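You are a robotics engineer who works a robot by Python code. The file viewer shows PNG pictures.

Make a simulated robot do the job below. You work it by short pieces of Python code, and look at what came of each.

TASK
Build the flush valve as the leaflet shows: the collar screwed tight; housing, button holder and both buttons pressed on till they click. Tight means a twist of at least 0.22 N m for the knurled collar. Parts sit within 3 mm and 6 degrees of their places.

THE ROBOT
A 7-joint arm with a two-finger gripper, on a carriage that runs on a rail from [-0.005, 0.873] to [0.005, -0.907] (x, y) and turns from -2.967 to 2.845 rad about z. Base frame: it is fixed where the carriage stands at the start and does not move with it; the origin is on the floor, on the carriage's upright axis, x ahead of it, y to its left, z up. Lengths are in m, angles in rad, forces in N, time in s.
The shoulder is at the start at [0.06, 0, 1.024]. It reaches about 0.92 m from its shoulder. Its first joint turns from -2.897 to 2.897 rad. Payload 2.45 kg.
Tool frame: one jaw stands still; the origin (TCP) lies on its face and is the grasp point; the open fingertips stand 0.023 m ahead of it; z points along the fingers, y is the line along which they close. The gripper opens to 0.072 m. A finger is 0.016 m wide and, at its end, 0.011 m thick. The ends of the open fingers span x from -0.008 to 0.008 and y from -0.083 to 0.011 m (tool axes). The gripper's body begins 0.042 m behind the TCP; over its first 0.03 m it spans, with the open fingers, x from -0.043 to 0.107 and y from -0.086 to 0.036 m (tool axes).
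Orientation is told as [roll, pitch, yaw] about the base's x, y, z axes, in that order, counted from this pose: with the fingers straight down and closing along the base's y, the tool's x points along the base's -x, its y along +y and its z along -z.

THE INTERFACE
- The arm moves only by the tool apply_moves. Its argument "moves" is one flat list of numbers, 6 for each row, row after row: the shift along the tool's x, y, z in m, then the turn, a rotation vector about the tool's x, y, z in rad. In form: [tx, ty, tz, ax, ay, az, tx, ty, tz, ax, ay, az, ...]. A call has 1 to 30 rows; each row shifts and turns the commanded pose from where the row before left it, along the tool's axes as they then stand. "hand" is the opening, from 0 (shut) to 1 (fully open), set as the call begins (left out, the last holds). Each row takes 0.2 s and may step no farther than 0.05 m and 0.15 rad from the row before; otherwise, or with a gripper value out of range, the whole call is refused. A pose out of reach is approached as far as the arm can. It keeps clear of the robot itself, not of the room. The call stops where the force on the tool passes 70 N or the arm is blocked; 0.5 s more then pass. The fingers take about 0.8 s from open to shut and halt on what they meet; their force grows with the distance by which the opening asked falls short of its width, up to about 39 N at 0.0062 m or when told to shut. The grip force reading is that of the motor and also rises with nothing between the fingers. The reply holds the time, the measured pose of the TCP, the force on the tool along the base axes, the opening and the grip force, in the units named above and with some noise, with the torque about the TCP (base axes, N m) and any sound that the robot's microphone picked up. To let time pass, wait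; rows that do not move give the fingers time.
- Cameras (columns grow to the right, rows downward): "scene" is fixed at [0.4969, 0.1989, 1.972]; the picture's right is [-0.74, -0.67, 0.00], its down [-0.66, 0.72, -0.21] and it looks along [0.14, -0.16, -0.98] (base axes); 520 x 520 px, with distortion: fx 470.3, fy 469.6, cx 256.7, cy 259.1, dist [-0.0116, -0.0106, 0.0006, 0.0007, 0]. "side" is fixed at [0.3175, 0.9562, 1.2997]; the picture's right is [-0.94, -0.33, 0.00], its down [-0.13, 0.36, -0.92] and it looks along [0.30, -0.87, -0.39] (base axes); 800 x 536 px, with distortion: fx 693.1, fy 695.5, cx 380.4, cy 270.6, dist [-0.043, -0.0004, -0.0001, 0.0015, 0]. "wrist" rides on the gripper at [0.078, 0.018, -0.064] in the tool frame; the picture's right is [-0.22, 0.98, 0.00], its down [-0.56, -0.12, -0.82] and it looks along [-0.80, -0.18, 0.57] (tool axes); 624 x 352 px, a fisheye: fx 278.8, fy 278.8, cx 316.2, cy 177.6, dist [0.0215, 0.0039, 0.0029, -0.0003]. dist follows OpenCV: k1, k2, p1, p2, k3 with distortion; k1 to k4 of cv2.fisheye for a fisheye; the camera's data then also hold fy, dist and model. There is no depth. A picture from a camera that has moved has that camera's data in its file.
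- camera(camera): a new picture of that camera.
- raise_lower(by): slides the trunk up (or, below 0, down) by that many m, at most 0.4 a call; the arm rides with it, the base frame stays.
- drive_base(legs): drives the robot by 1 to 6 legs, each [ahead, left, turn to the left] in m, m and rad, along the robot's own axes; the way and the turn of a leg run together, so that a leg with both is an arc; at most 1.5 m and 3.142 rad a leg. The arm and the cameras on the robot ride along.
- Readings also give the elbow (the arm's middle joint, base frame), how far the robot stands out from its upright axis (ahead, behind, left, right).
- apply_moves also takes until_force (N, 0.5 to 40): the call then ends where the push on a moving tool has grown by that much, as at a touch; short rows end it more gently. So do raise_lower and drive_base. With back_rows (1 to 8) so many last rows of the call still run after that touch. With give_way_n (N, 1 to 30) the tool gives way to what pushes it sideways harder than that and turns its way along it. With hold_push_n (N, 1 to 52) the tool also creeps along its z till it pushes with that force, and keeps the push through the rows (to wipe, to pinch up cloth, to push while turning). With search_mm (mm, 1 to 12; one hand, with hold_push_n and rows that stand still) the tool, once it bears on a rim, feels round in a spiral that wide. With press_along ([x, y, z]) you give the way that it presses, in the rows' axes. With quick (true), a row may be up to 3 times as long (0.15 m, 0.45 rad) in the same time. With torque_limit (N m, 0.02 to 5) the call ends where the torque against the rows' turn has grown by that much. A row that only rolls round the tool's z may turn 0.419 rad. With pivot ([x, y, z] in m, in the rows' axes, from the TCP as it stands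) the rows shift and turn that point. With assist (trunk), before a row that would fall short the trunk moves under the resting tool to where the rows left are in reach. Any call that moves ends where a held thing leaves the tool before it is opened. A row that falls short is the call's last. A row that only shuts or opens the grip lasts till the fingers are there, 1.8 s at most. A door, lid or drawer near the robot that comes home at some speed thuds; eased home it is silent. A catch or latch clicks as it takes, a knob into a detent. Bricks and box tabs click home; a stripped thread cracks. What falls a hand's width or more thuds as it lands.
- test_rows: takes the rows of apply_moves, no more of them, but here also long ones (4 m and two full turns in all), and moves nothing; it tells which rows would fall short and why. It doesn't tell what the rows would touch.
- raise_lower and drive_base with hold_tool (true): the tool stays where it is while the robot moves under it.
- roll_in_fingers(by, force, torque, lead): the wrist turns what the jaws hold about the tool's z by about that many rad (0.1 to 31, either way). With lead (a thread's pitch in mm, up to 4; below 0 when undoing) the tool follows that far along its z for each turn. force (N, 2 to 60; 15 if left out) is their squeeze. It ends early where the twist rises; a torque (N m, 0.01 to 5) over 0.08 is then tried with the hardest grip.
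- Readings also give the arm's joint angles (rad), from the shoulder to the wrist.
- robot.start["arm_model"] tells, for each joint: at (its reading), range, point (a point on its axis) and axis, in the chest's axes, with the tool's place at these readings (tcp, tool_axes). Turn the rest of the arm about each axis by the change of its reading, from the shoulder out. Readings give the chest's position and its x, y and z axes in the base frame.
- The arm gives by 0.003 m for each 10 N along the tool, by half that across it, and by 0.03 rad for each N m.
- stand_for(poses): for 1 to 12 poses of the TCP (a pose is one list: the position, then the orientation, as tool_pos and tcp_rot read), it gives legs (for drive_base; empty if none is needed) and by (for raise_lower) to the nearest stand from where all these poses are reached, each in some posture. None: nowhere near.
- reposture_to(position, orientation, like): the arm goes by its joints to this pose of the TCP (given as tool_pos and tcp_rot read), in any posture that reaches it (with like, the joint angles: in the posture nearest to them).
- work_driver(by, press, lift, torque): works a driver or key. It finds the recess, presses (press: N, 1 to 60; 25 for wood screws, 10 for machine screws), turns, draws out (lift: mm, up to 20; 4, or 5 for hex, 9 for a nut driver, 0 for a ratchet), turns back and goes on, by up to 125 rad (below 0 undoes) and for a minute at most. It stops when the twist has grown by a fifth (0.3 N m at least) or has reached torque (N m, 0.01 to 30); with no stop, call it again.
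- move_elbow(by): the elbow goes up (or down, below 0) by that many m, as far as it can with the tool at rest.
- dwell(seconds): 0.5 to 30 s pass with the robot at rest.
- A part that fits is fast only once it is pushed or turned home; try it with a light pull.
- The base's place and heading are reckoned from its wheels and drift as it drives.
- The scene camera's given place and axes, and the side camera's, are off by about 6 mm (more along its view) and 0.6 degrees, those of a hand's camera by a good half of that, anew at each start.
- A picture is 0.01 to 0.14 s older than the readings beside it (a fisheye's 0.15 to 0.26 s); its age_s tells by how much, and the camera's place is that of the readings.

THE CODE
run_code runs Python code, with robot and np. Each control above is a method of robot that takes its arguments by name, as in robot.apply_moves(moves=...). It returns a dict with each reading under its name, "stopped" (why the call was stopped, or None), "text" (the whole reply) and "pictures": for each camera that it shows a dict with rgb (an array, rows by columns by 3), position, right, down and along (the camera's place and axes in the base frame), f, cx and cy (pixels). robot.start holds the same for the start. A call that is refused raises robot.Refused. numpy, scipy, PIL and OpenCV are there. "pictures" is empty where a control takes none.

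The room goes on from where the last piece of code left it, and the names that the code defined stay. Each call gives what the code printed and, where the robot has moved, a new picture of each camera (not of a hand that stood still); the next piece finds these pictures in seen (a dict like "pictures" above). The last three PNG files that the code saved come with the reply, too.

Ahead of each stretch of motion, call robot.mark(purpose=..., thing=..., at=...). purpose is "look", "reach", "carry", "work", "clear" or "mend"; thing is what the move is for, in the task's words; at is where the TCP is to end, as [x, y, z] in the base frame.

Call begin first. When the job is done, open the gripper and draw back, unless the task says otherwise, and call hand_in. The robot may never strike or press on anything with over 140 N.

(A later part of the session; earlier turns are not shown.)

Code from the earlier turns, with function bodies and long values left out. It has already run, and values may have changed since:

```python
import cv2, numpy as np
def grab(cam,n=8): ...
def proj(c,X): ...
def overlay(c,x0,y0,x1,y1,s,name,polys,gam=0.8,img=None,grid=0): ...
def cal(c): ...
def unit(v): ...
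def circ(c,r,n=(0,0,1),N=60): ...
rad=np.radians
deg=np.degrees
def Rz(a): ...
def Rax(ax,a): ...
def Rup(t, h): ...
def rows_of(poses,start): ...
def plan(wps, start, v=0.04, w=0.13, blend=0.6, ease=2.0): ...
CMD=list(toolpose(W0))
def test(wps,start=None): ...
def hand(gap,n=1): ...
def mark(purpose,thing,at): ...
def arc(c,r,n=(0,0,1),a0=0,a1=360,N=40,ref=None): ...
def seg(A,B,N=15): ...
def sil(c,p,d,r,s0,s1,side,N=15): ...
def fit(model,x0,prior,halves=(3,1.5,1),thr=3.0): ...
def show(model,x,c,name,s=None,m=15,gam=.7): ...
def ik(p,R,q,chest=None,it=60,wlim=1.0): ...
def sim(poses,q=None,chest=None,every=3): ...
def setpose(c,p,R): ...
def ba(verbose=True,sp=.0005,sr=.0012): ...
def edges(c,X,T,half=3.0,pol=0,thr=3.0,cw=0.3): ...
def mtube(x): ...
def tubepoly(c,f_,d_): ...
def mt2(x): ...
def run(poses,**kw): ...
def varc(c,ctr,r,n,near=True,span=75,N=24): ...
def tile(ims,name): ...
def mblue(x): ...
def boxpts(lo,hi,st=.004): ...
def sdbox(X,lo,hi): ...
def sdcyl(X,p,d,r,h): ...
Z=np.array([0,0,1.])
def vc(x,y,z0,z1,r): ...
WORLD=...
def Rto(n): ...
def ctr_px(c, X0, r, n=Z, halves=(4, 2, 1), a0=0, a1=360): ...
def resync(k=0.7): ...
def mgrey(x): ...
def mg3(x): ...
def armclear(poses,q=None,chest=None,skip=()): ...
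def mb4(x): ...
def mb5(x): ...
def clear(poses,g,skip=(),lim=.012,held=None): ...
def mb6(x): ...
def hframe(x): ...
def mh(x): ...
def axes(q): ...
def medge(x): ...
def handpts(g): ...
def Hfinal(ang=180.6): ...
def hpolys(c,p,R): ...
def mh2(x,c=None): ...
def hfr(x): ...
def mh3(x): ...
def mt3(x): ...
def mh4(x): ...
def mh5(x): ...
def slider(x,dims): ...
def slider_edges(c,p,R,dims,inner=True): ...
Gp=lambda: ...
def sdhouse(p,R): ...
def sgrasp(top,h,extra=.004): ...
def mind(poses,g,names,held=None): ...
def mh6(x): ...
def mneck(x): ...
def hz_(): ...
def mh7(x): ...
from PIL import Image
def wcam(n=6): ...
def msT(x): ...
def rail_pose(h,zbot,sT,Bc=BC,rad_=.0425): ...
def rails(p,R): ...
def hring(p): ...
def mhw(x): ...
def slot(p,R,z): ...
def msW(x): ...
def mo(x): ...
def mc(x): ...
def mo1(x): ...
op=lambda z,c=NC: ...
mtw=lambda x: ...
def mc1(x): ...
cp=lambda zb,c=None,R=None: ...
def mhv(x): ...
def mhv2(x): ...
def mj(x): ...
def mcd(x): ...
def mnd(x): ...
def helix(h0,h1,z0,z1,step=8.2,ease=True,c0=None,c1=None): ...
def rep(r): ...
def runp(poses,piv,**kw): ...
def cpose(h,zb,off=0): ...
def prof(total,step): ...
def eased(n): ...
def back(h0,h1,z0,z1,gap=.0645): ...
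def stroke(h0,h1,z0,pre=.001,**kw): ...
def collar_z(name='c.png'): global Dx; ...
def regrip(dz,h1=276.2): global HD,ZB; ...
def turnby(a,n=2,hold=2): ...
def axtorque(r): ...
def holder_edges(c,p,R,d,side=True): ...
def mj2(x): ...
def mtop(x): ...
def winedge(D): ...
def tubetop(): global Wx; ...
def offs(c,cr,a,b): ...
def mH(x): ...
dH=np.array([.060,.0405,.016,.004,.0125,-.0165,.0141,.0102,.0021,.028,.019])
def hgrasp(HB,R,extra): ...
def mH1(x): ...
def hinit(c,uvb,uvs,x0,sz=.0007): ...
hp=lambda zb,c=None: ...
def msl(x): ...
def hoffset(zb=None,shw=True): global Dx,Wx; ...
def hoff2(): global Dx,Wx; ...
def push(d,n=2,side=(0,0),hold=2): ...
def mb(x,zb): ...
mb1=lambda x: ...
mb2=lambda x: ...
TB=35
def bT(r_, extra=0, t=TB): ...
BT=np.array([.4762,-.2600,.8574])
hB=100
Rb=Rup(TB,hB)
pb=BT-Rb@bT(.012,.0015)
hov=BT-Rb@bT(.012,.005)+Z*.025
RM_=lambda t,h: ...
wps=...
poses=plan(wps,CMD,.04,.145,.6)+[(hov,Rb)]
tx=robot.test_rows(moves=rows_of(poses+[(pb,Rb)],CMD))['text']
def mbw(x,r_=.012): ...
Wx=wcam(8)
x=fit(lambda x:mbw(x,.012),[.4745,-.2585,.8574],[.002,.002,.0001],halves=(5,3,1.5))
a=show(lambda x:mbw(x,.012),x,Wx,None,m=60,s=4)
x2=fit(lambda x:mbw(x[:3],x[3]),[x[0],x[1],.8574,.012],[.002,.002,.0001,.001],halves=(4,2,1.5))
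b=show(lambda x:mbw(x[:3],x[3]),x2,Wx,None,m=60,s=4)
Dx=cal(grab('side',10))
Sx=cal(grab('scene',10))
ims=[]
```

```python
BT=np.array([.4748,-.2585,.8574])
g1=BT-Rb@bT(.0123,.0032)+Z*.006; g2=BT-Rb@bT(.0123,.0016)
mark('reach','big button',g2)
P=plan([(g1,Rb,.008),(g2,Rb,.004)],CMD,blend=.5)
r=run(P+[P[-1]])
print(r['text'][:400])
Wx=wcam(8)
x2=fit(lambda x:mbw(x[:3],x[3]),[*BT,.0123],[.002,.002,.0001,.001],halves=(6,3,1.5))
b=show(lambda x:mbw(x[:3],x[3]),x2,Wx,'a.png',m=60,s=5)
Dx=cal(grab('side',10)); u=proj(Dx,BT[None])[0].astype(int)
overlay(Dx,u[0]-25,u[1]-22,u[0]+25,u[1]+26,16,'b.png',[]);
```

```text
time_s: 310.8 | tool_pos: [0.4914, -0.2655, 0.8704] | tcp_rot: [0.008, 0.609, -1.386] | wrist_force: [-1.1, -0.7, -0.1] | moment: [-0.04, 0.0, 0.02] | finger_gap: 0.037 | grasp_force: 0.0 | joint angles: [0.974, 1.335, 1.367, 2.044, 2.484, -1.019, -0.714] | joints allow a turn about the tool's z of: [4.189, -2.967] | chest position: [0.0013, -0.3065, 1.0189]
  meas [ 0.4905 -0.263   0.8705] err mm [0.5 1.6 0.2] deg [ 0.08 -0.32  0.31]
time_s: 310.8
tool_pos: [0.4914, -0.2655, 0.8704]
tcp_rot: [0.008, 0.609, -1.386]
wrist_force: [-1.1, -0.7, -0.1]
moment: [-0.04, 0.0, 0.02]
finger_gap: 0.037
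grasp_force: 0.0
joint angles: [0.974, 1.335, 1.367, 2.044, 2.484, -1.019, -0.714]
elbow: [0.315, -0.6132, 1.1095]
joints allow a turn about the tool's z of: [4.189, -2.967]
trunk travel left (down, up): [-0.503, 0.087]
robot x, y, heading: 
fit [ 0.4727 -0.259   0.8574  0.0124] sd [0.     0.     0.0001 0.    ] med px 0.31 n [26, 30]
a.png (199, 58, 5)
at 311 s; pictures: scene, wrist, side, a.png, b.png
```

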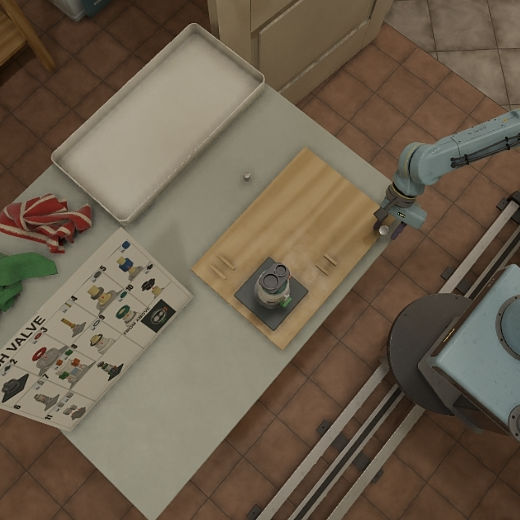

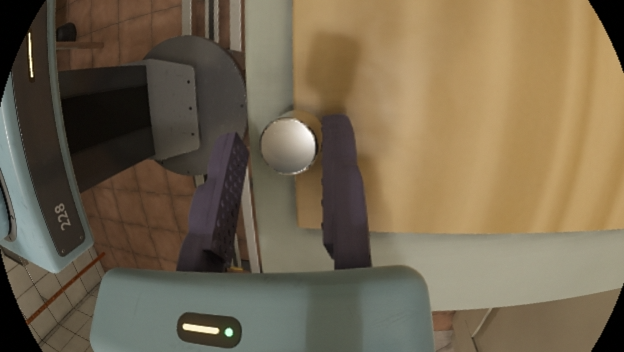

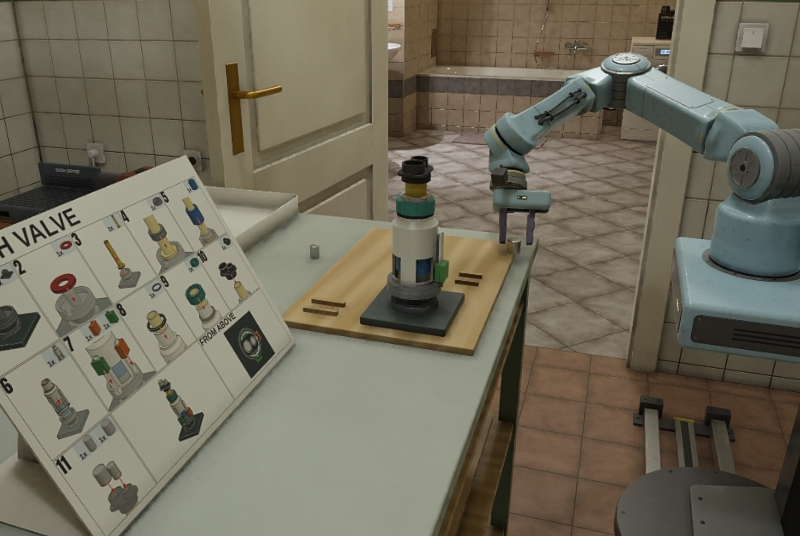

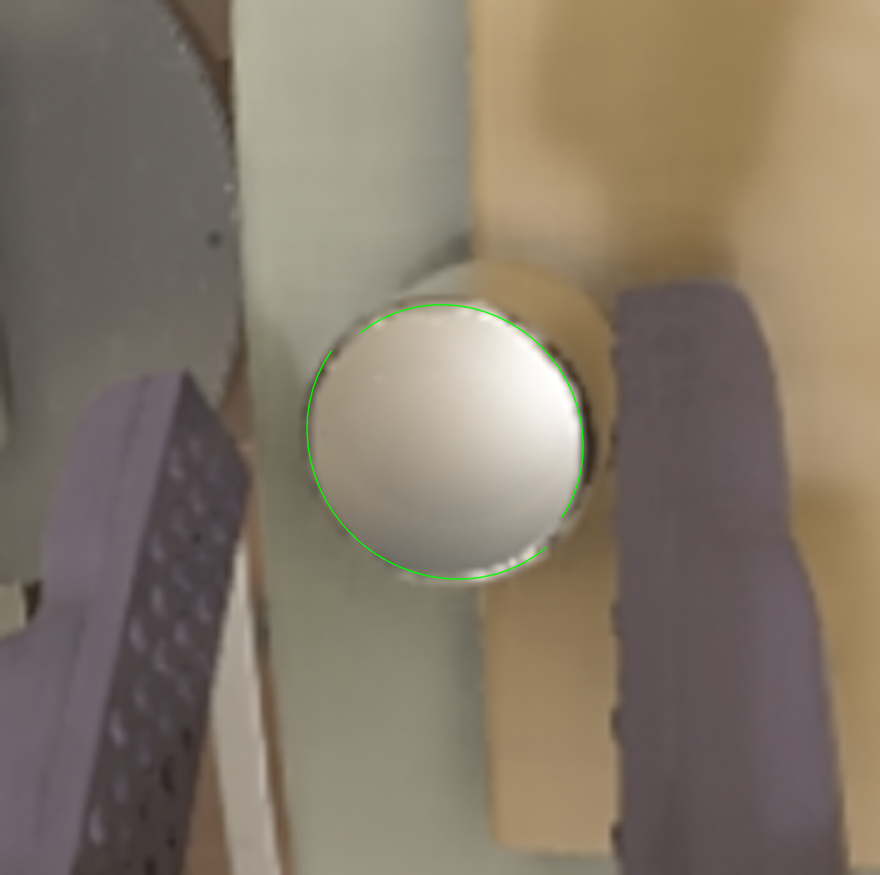

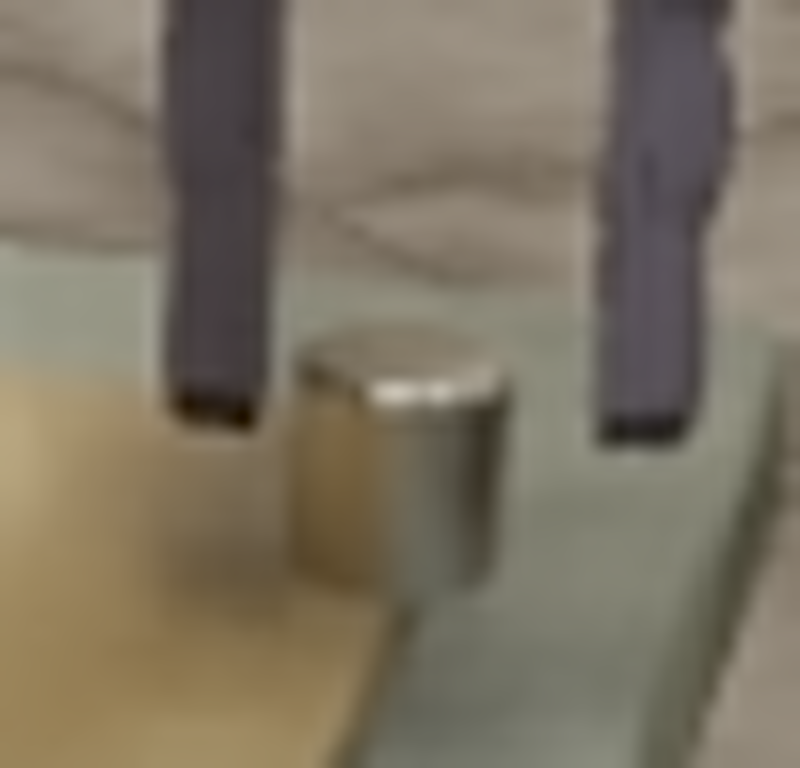

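```python
print(Rb.T@(x2[:3]-CMD[0]), bT(.0123))
x3=fit(lambda x:mbw(x[:3],.012),x2[:3],[.002,.002,.003],halves=(3,1.5)); print(Rb.T@(x3[:3]-CMD[0]))
p,R=CMD
def pad(y): return np.array([[-.008,y,-.005],[-.008,y,.023],[.008,y,.023],[.008,y,-.005]])@R.T+p
u=proj(Dx,BT[None])[0].astype(int)
a=overlay(Dx,u[0]-25,u[1]-22,u[0]+25,u[1]+26,14,None,[pad(0),pad(-.037),circ(x2[:3],.012),circ(x2[:3]-Z*.026,.012)])
b=overlay(Wx,200,80,380,230,5,None,[pad(0),pad(-.037),circ(x2[:3],.0124),circ(x2[:3]-Z*.026,.0124)])
tile([a,b],'a.png')
```

```text
[-0.00044728 -0.01602935  0.01547   ] [-0.00033914 -0.0123      0.01554606]
fit [ 0.4735 -0.2581  0.8609] sd [0.0001 0.0001 0.0003] med px 0.35 n [25, 30]
[ 0.00215771 -0.01506827  0.01304447]
at 311 s; pictures: a.png
```

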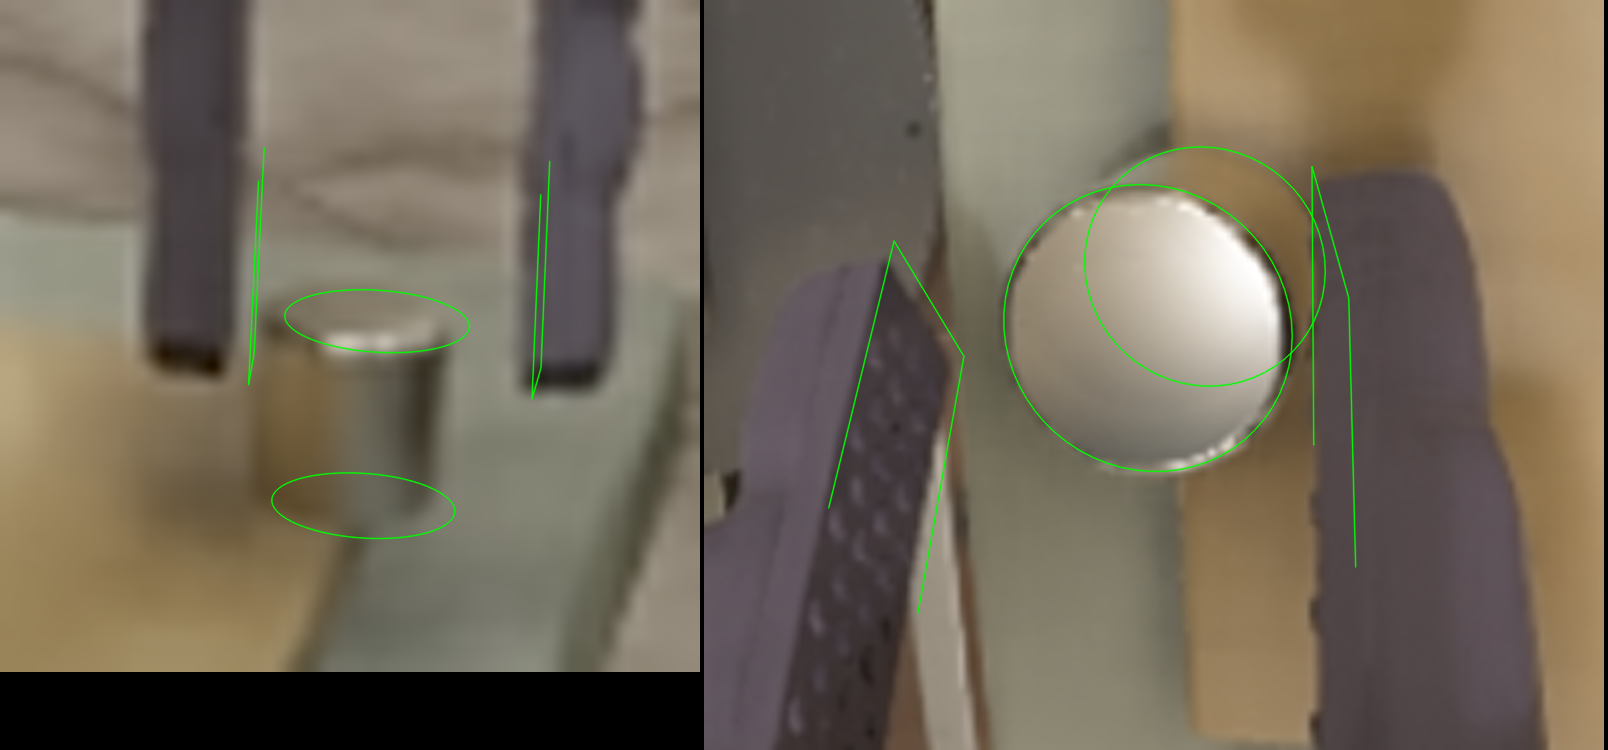

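```python
p,R=CMD; g3=p+R@[0,-.0022,0]-Z*.001
mark('reach','big button',g3)
r=run([(g3,R)],hand=.030/.072)
r=hand(0)
print(r['finger_gap'],r['grasp_force'],r.get('heard'))
Wx=wcam(8)
x2=fit(lambda x:mbw(x[:3],x[3]),[*(g3+R@bT(.012)+Z*.001),.0124],[.002,.002,.0001,.001],halves=(6,3,1.5))
print(R.T@(x2[:3]-CMD[0]))
b=show(lambda x:mbw(x[:3],x[3]),x2,Wx,None,m=50,s=4)
Dx=cal(grab('side',10)); u=proj(Dx,BT[None])[0].astype(int)
a=overlay(Dx,u[0]-25,u[1]-22,u[0]+25,u[1]+26,14,None,[]); tile([a,b],'a.png')
```

```text
time_s: 311.6 | tool_pos: [0.4885, -0.2652, 0.8678] | tcp_rot: [0.007, 0.61, -1.391] | wrist_force: [0.3, 0.5, -0.3] | moment: [0.01, -0.01, 0.02] | finger_gap: 0.0302 | grasp_force: 0.0 | joint angles: [0.979, 1.333, 1.365, 2.058, 2.475, -1.007, -0.707] | joints allow a turn about the tool's z of: [4.189, -2.967] | chest position: [0.0013, -0.3065, 1.0189]
  meas [ 0.4867 -0.2648  0.8698] err mm [-1.1  0.2  0.4] deg [ 0.09 -0.17  0.1 ]
time_s: 312.4 | tool_pos: [0.4886, -0.2652, 0.8678] | tcp_rot: [0.007, 0.61, -1.391] | wrist_force: [-0.4, -0.2, 0.1] | mean force: [0.19, -0.26, 0.11] | moment: [0.0, 0.0, 0.0] | finger_gap: 0.0238 | grasp_force: 38.7 | joint angles: [0.979, 1.333, 1.365, 2.056, 2.475, -1.007, -0.707] | joints allow a turn about the tool's z of: [4.189, -2.967] | chest position: [0.0013, -0.3065, 1.0189]
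  meas [ 0.4867 -0.2648  0.8697] err mm [-1.1  0.2  0.3] deg [ 0.09 -0.17  0.11]
0.0238 38.7 None
fit [ 0.474  -0.2589  0.8574  0.0123] sd [0.0001 0.0001 0.0001 0.    ] med px 0.52 n [30, 27]
[ 0.00000684 -0.01257636  0.01456861]
None (216, 67, 4)
at 312 s; pictures: scene, wrist, side, a.png
```

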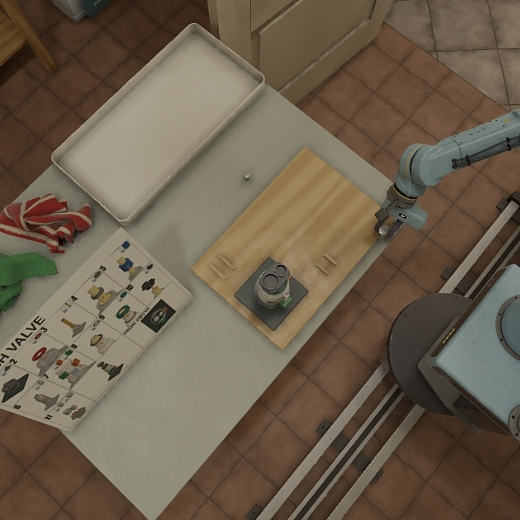

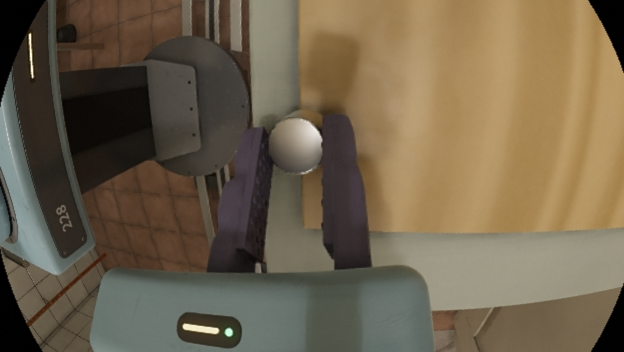

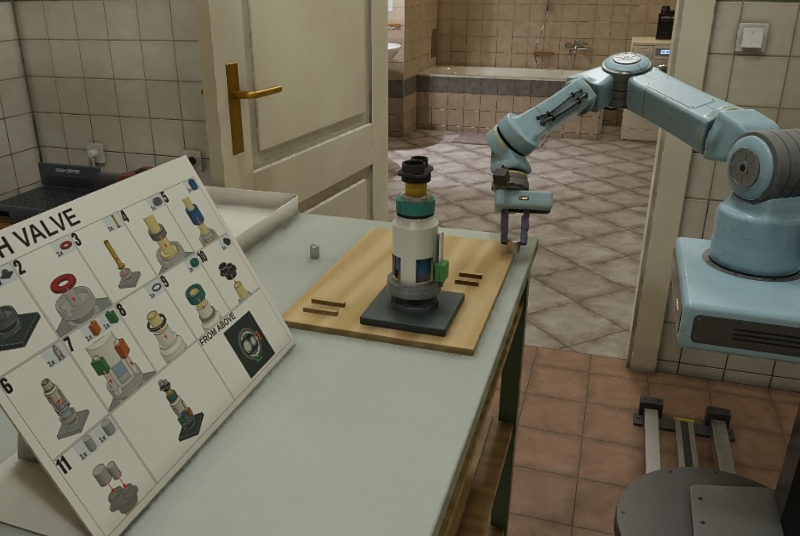

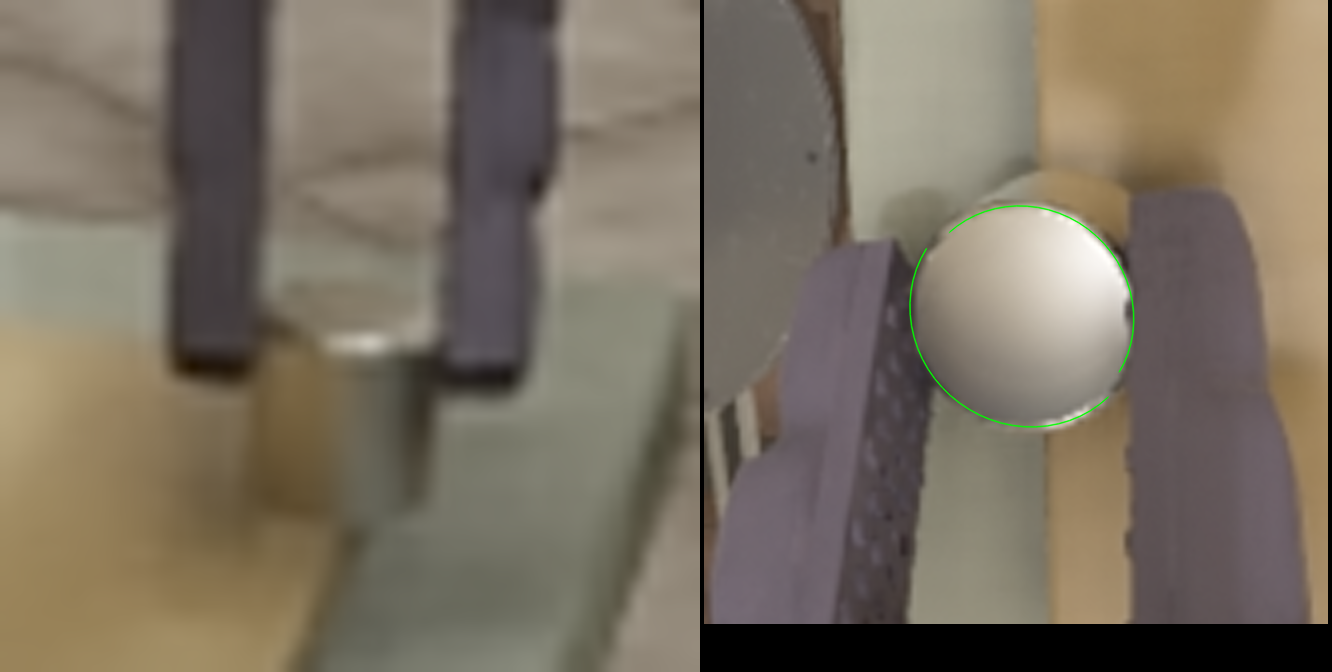

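```python
tB=np.array([0,-.0123,.0146]); Rp=Rup(35,90)
SB=np.array([.5808,.0558,1.0673])
hv=SB+Z*(.026+.012)-Rp@tB
p,R=CMD
wps=[(p+Z*.05,R,.025),(np.array([.53,-.17,1.10]),Rup(35,95),.04),(hv+[-.008,-.03,.025],Rp,.04),(hv,Rp,.015)]
P=plan(wps,CMD,blend=.8)
uB=R.T@Z
held=np.concatenate([circ(np.zeros(3),.012)@R+tB-uB*h for h in (0,.013,.026)])
clear(P,.024,skip=('bigb',),lim=.03,held=held)
test(P); print(hv)
```

```text
{'fix-board': (19.8, 0), 'mov-board': (21.0, 0), 'held-table': (16.9, 0), 'held-board': (5.3, 0), 'held-holder': (11.8, 17), 'fix-holder': (26.3, 17), 'mov-holder': (26.3, 17), 'held-tube': (28.3, 17)} 18
every row is in reach
[0.5931     0.04742578 1.11725962]
at 312 s; pictures: scene, wrist, side
```

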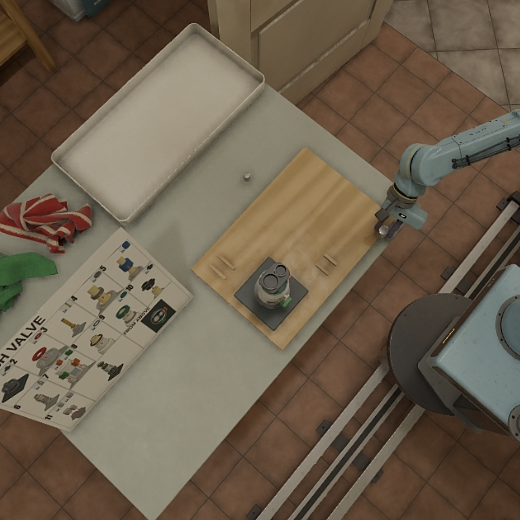

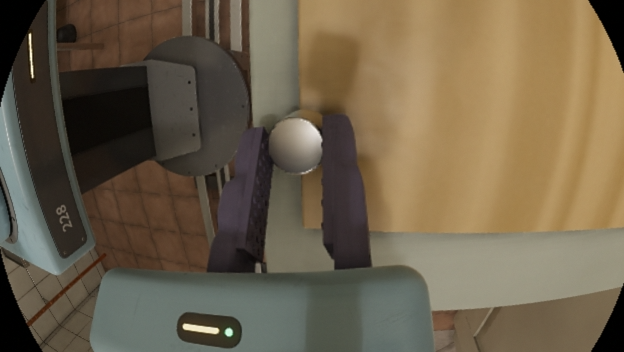

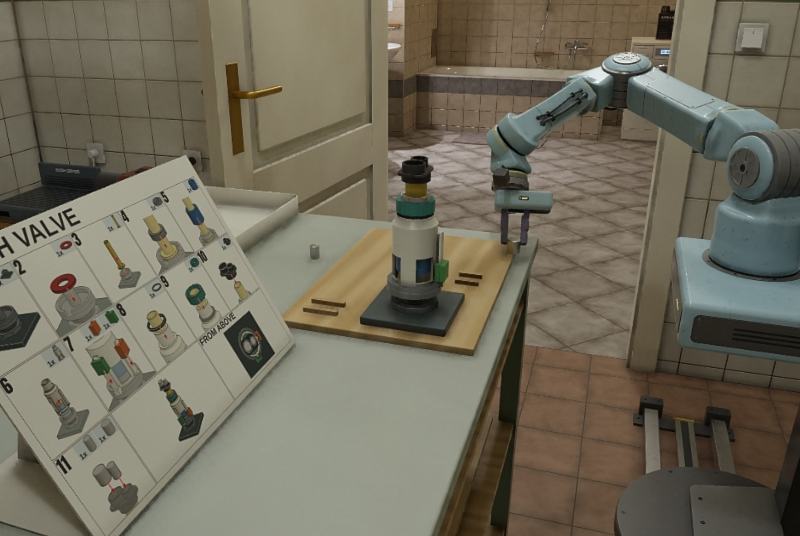

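```python
armclear(P)
mark('carry','big button',hv-Z*.024)
r=run(P+[P[-1]])
Wx=wcam(8); Dx=cal(grab('side',12))
xh=fit(mH1,[.581,.043,1.0395,rad(90.4)],[.002,.002,.0004,.02],halves=(4,2.5,1.5))
p,R=CMD; top=p+R@tB
a=overlay(Wx,220,60,380,200,6,None,[X for c,(X,T) in mH1(xh)]+[(circ(top,.0123),(255,0,0)),(circ(top-Z*.026,.012),(255,0,0))])
u=proj(Dx,SB[None])[0].astype(int)
b=overlay(Dx,u[0]-30,u[1]-42,u[0]+30,u[1]+24,13,None,[])
tile([a,b],'a.png')
print('big socket',xh[:3]+Rz(deg(xh[3]))@[dH[4],0,dH[9]],'button top',top, dH)
```

```text
arm {} [ 0.14  1.28  1.86  1.26  2.47 -1.62  0.13]
time_s: 316.3 | tool_pos: [0.592, 0.0464, 1.1175] | tcp_rot: [0.003, 0.611, -1.572] | wrist_force: [-0.9, 1.1, -0.4] | moment: [-0.02, 0.01, 0.02] | finger_gap: 0.0238 | grasp_force: 39.2 | joint angles: [0.166, 1.148, 1.656, 1.271, 2.615, -1.429, -0.026] | joints allow a turn about the tool's z of: [3.142, -3.491] | chest position: [0.002, -0.3066, 1.0185]
  meas [0.5909 0.048  1.1178] err mm [-2.2  0.6  0.6] deg [ 0.17 -0.07 -0.13]
fit [0.5802 0.0427 1.039  1.5588] sd [0.0001 0.0001 0.0002 0.0035] med px 0.28 n [19, 17, 16, 13]
big socket [0.58030551 0.05522926 1.06699181] button top [0.5808 0.0558 1.1053] [ 0.06    0.0405  0.016   0.004   0.0125 -0.0165  0.0141  0.0102  0.0021  0.028   0.019 ]
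at 316 s; pictures: scene, wrist, side, a.png
```

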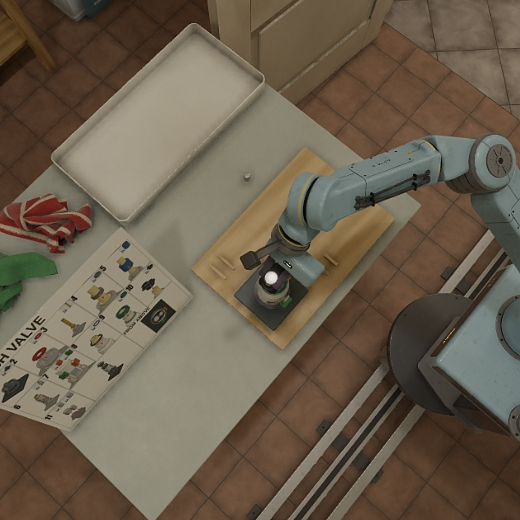

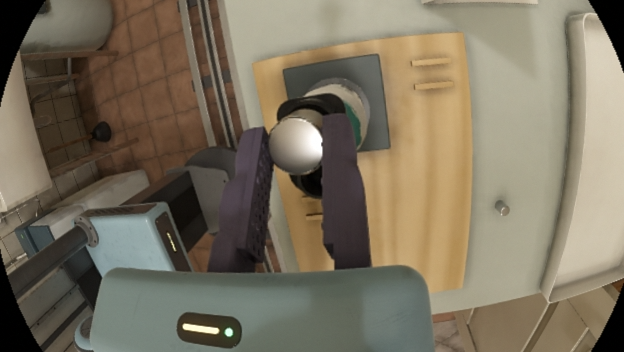

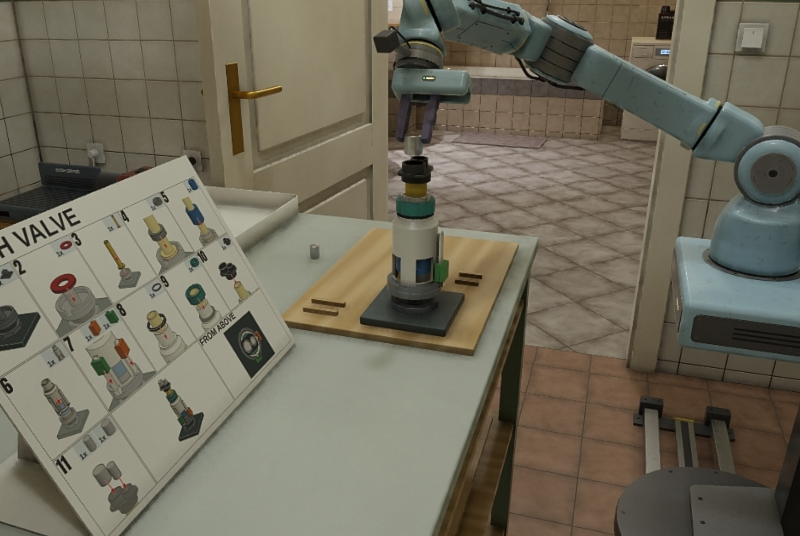

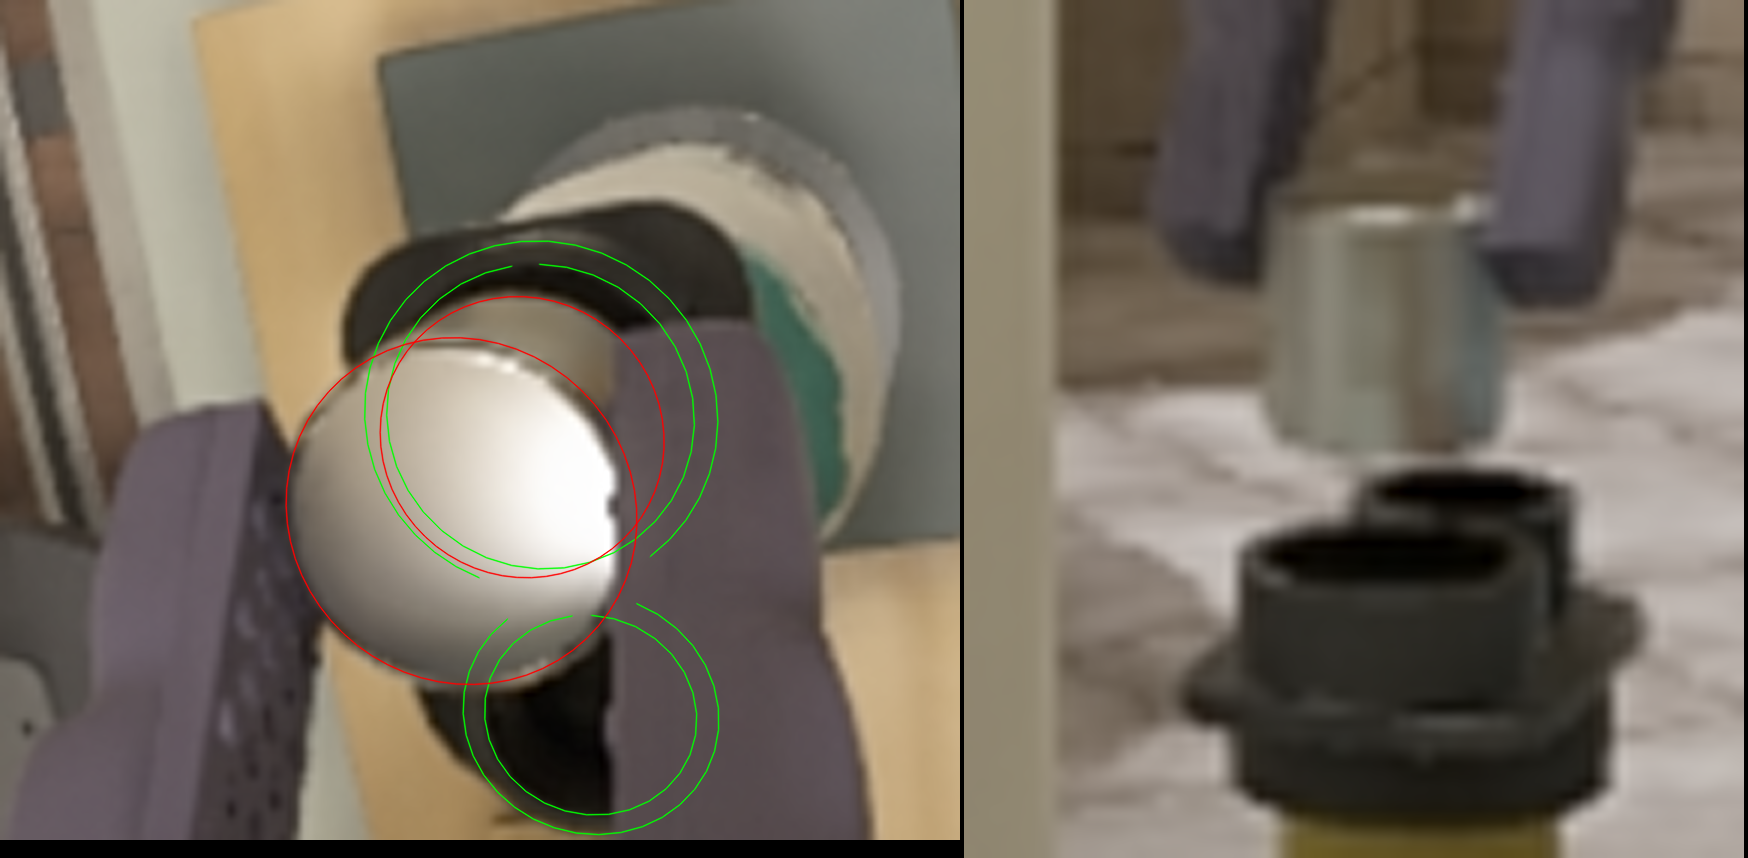

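```python
Wx=wcam(14); Dx=cal(grab('side',20))
def mP(x):
    o=x[:3]; Rh=Rz(deg(x[3])); c=o+Rh@[dH[4],0,dH[9]]; s=o+Rh@[dH[5],0,dH[9]]
    return [(Wx,seg(o+Rh@[.03,-.010,.016],o+Rh@[.03,.010,.016],20)),(Wx,arc(c,dH[6]+dH[8]/2,Z,75,125,15,[1,0,0])),(Wx,arc(c,dH[6]-dH[8]/2,Z,70,120,15,[1,0,0]))]
xp=fit(mP,[.5803,.043,1.0393,rad(90.4)],[.001,.002,.0002,.02],halves=(3,2,1.2))
def mBb(x):
    t=x[:3]; b=np.r_[x[3:5],t[2]-.026]
    return [(Wx,arc(t-Z*.0006,.012,Z,150,290,25,[1,0,0])),(Wx,arc(b+Z*.0006,.012,Z,45,120,20,[1,0,0]))]
xb=fit(mBb,[*top,*top[:2]],[.001,.001,.001,.001,.001],halves=(3,2,1.2))
a=overlay(Wx,260,85,360,205,8,None,[X for c,(X,T) in mP(xp)]+[(X,(255,0,0)) for c,(X,T) in mBb(xb)],gam=.45)
b=overlay(Wx,260,85,360,205,8,None,[],gam=.45)
tile([a,b],'a.png')
print('socket',xp[:3]+Rz(deg(xp[3]))@[dH[4],0,dH[9]])
rt=unit(np.r_[Dx['right'][:2],0])
def mS(x):
    c=SB+rt*x[0]; return [(Dx,sil(Dx,c,Z,x[1],-.006,-.001,-1)),(Dx,sil(Dx,c,Z,x[1],-.006,-.001,1))]
prof=lambda z,c0:(lambda uv:cv2.remap(Dx['f32'],uv[None,:,0],uv[None,:,1],cv2.INTER_CUBIC)[0])(proj(Dx,np.array([np.r_[c0[:2],z]+rt*s for s in np.arange(-.022,.0221,.0002)])).astype(np.float32))
b=overlay(Dx,u[0]-22,u[1]-32,u[0]+24,u[1]+24,16,'b.png',[circ(SB,.0152),circ(top,.012),circ(top-Z*.026,.012)],gam=.55)
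```

```text
fit [0.5831 0.0428 1.0393 1.5795] sd [0.0003 0.0001 0.0002 0.0098] med px 0.25 n [20, 10, 9]
fit [0.5813 0.0553 1.1071 0.5808 0.0563] sd [0.0005 0.0004 0.0013 0.0003 0.0001] med px 0.16 n [24, 20]
socket [0.5830371  0.05531069 1.06728969]
at 316 s; pictures: a.png, b.png
```

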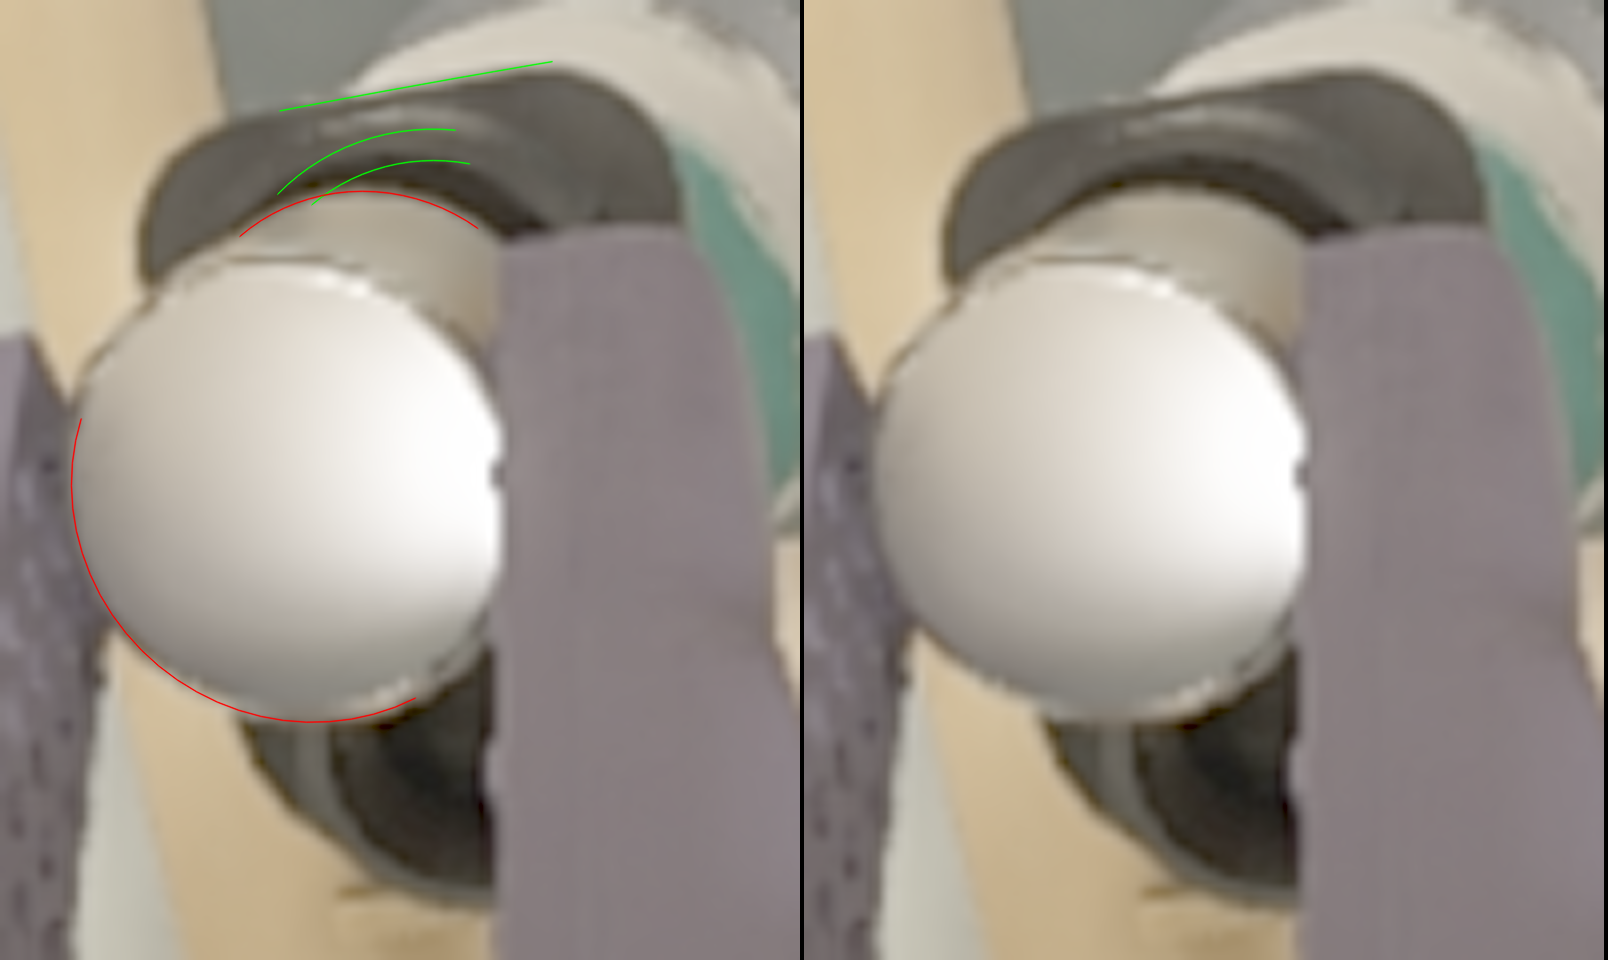

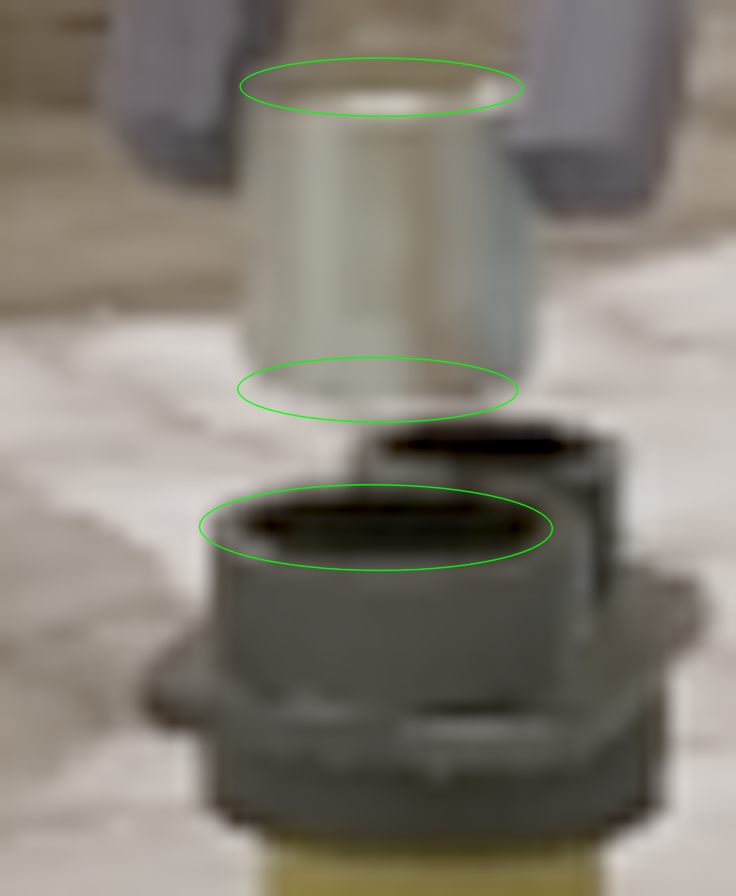

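```python
p,R=CMD; q=p+[-.0007,-.0006,-.0105]
P=plan([(q,R,.005)],CMD,blend=.4); r=run(P+[P[-1]]*2)
def look(top,rb=.012,Sx_=None,big=True,h=.026):
    global Wx,Dx
    Wx=wcam(12); Dx=cal(grab('side',16))
    def mP(x):
        o=x[:3]; Rh=Rz(deg(x[3])); c=o+Rh@[dH[4],0,dH[9]]; s=o+Rh@[dH[5],0,dH[9]]
        return [(Wx,seg(o+Rh@[.03,-.010,.016],o+Rh@[.03,.010,.016],20)),(Wx,seg(o+Rh@[.0195,-.0203,.016],o+Rh@[.015,-.0203,.016],8)),(Wx,arc(o+Rh@[.021,.0113,.016],.009,Z,100,180,12,[1,0,0])),(Wx,arc(o+Rh@[.021,-.0113,.016],.009,Z,0,80,12,[1,0,0])),(Wx,arc(s,dH[7],Z,185,250,15,[1,0,0]))]
    xp=fit(mP,[.5803,.043,1.0393,rad(90.4)],[.002,.002,.0002,.02],halves=(3,2,1.2))
    a=overlay(Wx,260,80,360,205,7,None,[X for c,(X,T) in mP(xp)]+[(circ(top-Z*h,rb),(255,0,0))],gam=.45)
    S=xp[:3]+Rz(deg(xp[3]))@[dH[4],0,dH[9]]
    b=overlay(Dx,u[0]-22,u[1]-32,u[0]+24,u[1]+24,16,None,[circ(SB,.0152),circ(top-Z*h,rb)],gam=.55)
    tile([a,b],'a.png'); print('socket',S.round(4),'button',top.round(4))
look(CMD[0]+CMD[1]@tB)
```

```text
time_s: 317.6 | tool_pos: [0.5904, 0.0461, 1.1071] | tcp_rot: [0.001, 0.611, -1.572] | wrist_force: [0.7, -1.5, -0.2] | mean force: [0.06, -0.08, -0.17] | moment: [0.0, 0.02, -0.01] | finger_gap: 0.0238 | grasp_force: 38.8 | joint angles: [0.173, 1.159, 1.649, 1.295, 2.595, -1.405, -0.028] | joints allow a turn about the tool's z of: [3.142, -3.491] | chest position: [0.002, -0.3065, 1.0185]
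  meas [0.5906 0.0476 1.108 ] err mm [-1.8  0.8  1.3] deg [ 0.15 -0.13 -0.08]
fit [0.5807 0.0421 1.0398 1.5738] sd [0.0001 0.0001 0.0003 0.004 ] med px 0.22 n [20, 8, 12, 12, 15]
socket [0.5807 0.0546 1.0678] button [0.5801 0.0552 1.0948]
at 318 s; pictures: scene, wrist, side, a.png
```

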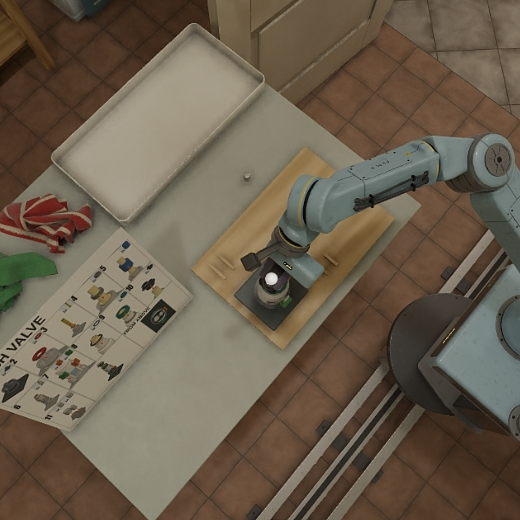

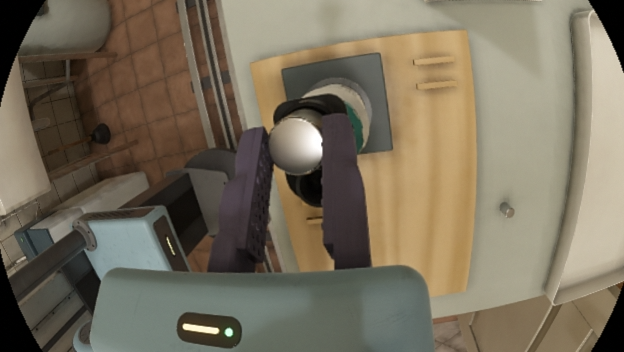

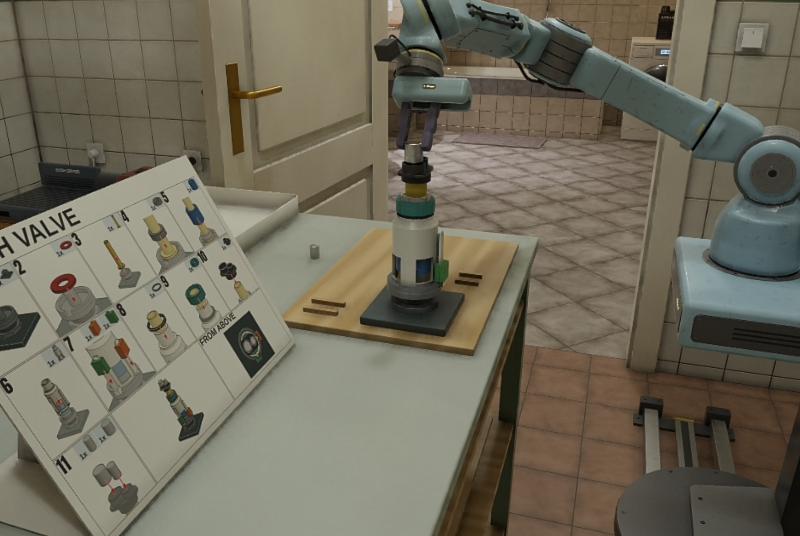

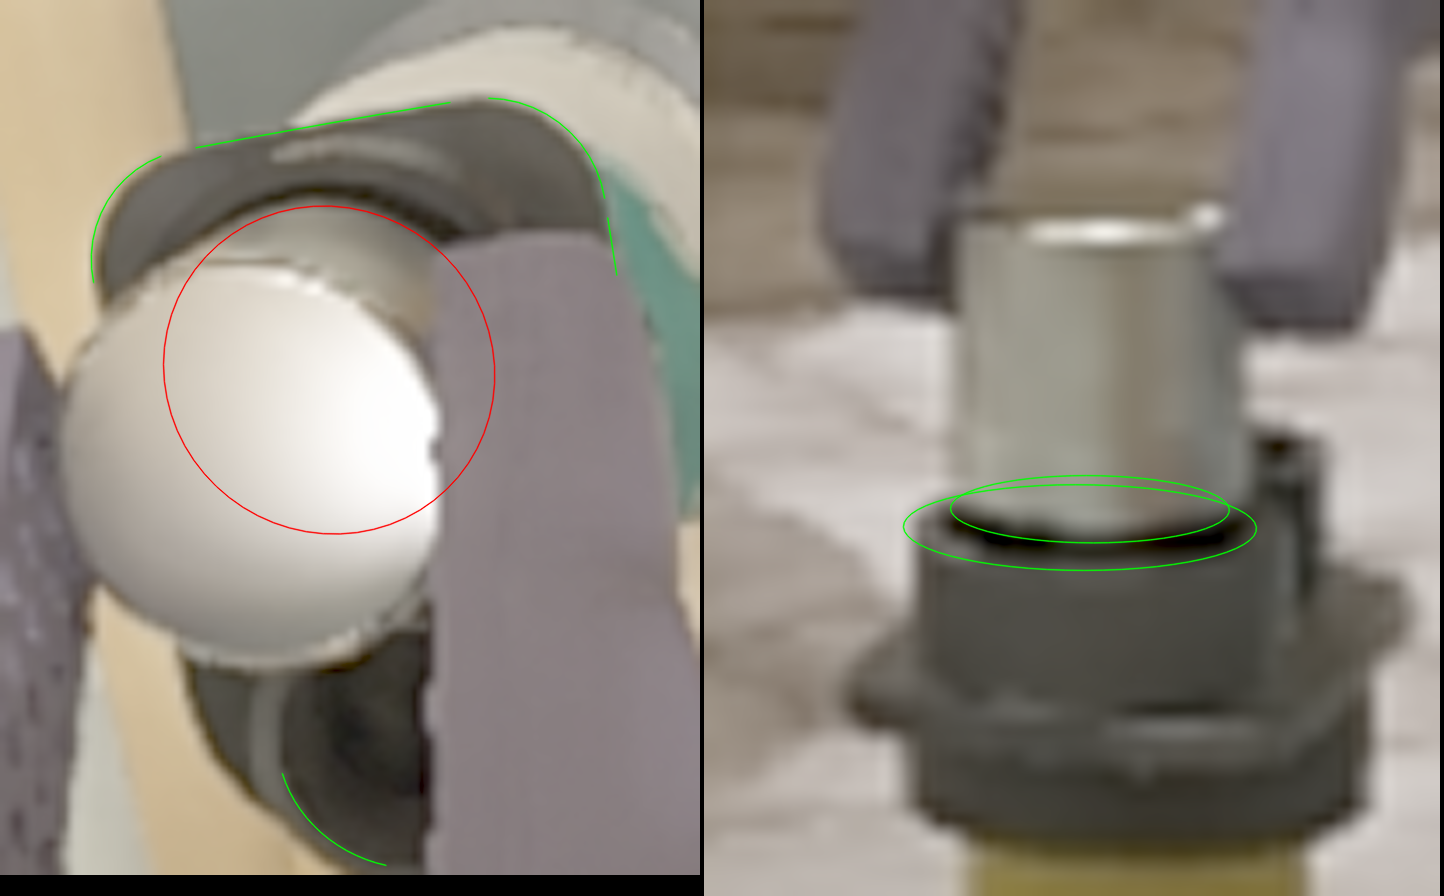

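```python
p,R=CMD; s=np.array([.0002,-.0008,0])
mark('work','big button',p+s-Z*.0145)
P=[(p+s-Z*.001*i,R) for i in range(1,9)]
r=run(P,until_force=3)
print(r['stopped'],r.get('heard'))
r=run([tuple(CMD)]*2); print(r.get('mean force'),r.get('heard'))
look(CMD[0]+CMD[1]@tB)
```

```text
time_s: 319.5 | tool_pos: [0.5907, 0.0446, 1.0992] | tcp_rot: [0.003, 0.611, -1.572] | wrist_force: [-0.5, 0.2, -0.2] | moment: [0.02, 0.01, -0.03] | finger_gap: 0.0238 | grasp_force: 38.8 | joint angles: [0.18, 1.171, 1.644, 1.311, 2.581, -1.388, -0.033] | joints allow a turn about the tool's z of: [3.316, -3.491] | chest position: [0.0021, -0.3065, 1.0185]
  meas [0.592  0.0471 1.0984] err mm [-0.6  1.1 -0.3] deg [ 0.11 -0.14  0.02]
None None
time_s: 320.0 | tool_pos: [0.5906, 0.0446, 1.0993] | tcp_rot: [0.001, 0.611, -1.572] | wrist_force: [-1.3, 0.5, -0.9] | mean force: [0.06, 0.36, -0.08] | moment: [0.04, 0.0, -0.02] | finger_gap: 0.0238 | grasp_force: 39.0 | joint angles: [0.18, 1.171, 1.644, 1.311, 2.581, -1.388, -0.033] | joints allow a turn about the tool's z of: [3.316, -3.491] | chest position: [0.002, -0.3065, 1.0185]
  meas [0.5918 0.0471 1.0985] err mm [-0.8  1.1 -0.2] deg [ 0.12 -0.12  0.02]
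[0.06, 0.36, -0.08] None
fit [0.5802 0.0423 1.0408 1.5719] sd [0.0001 0.0001 0.0003 0.0041] med px 0.2 n [20, 4, 12, 12, 15]
socket [0.5802 0.0548 1.0688] button [0.5803 0.0544 1.0868]
at 320 s; pictures: scene, wrist, side, a.png
```

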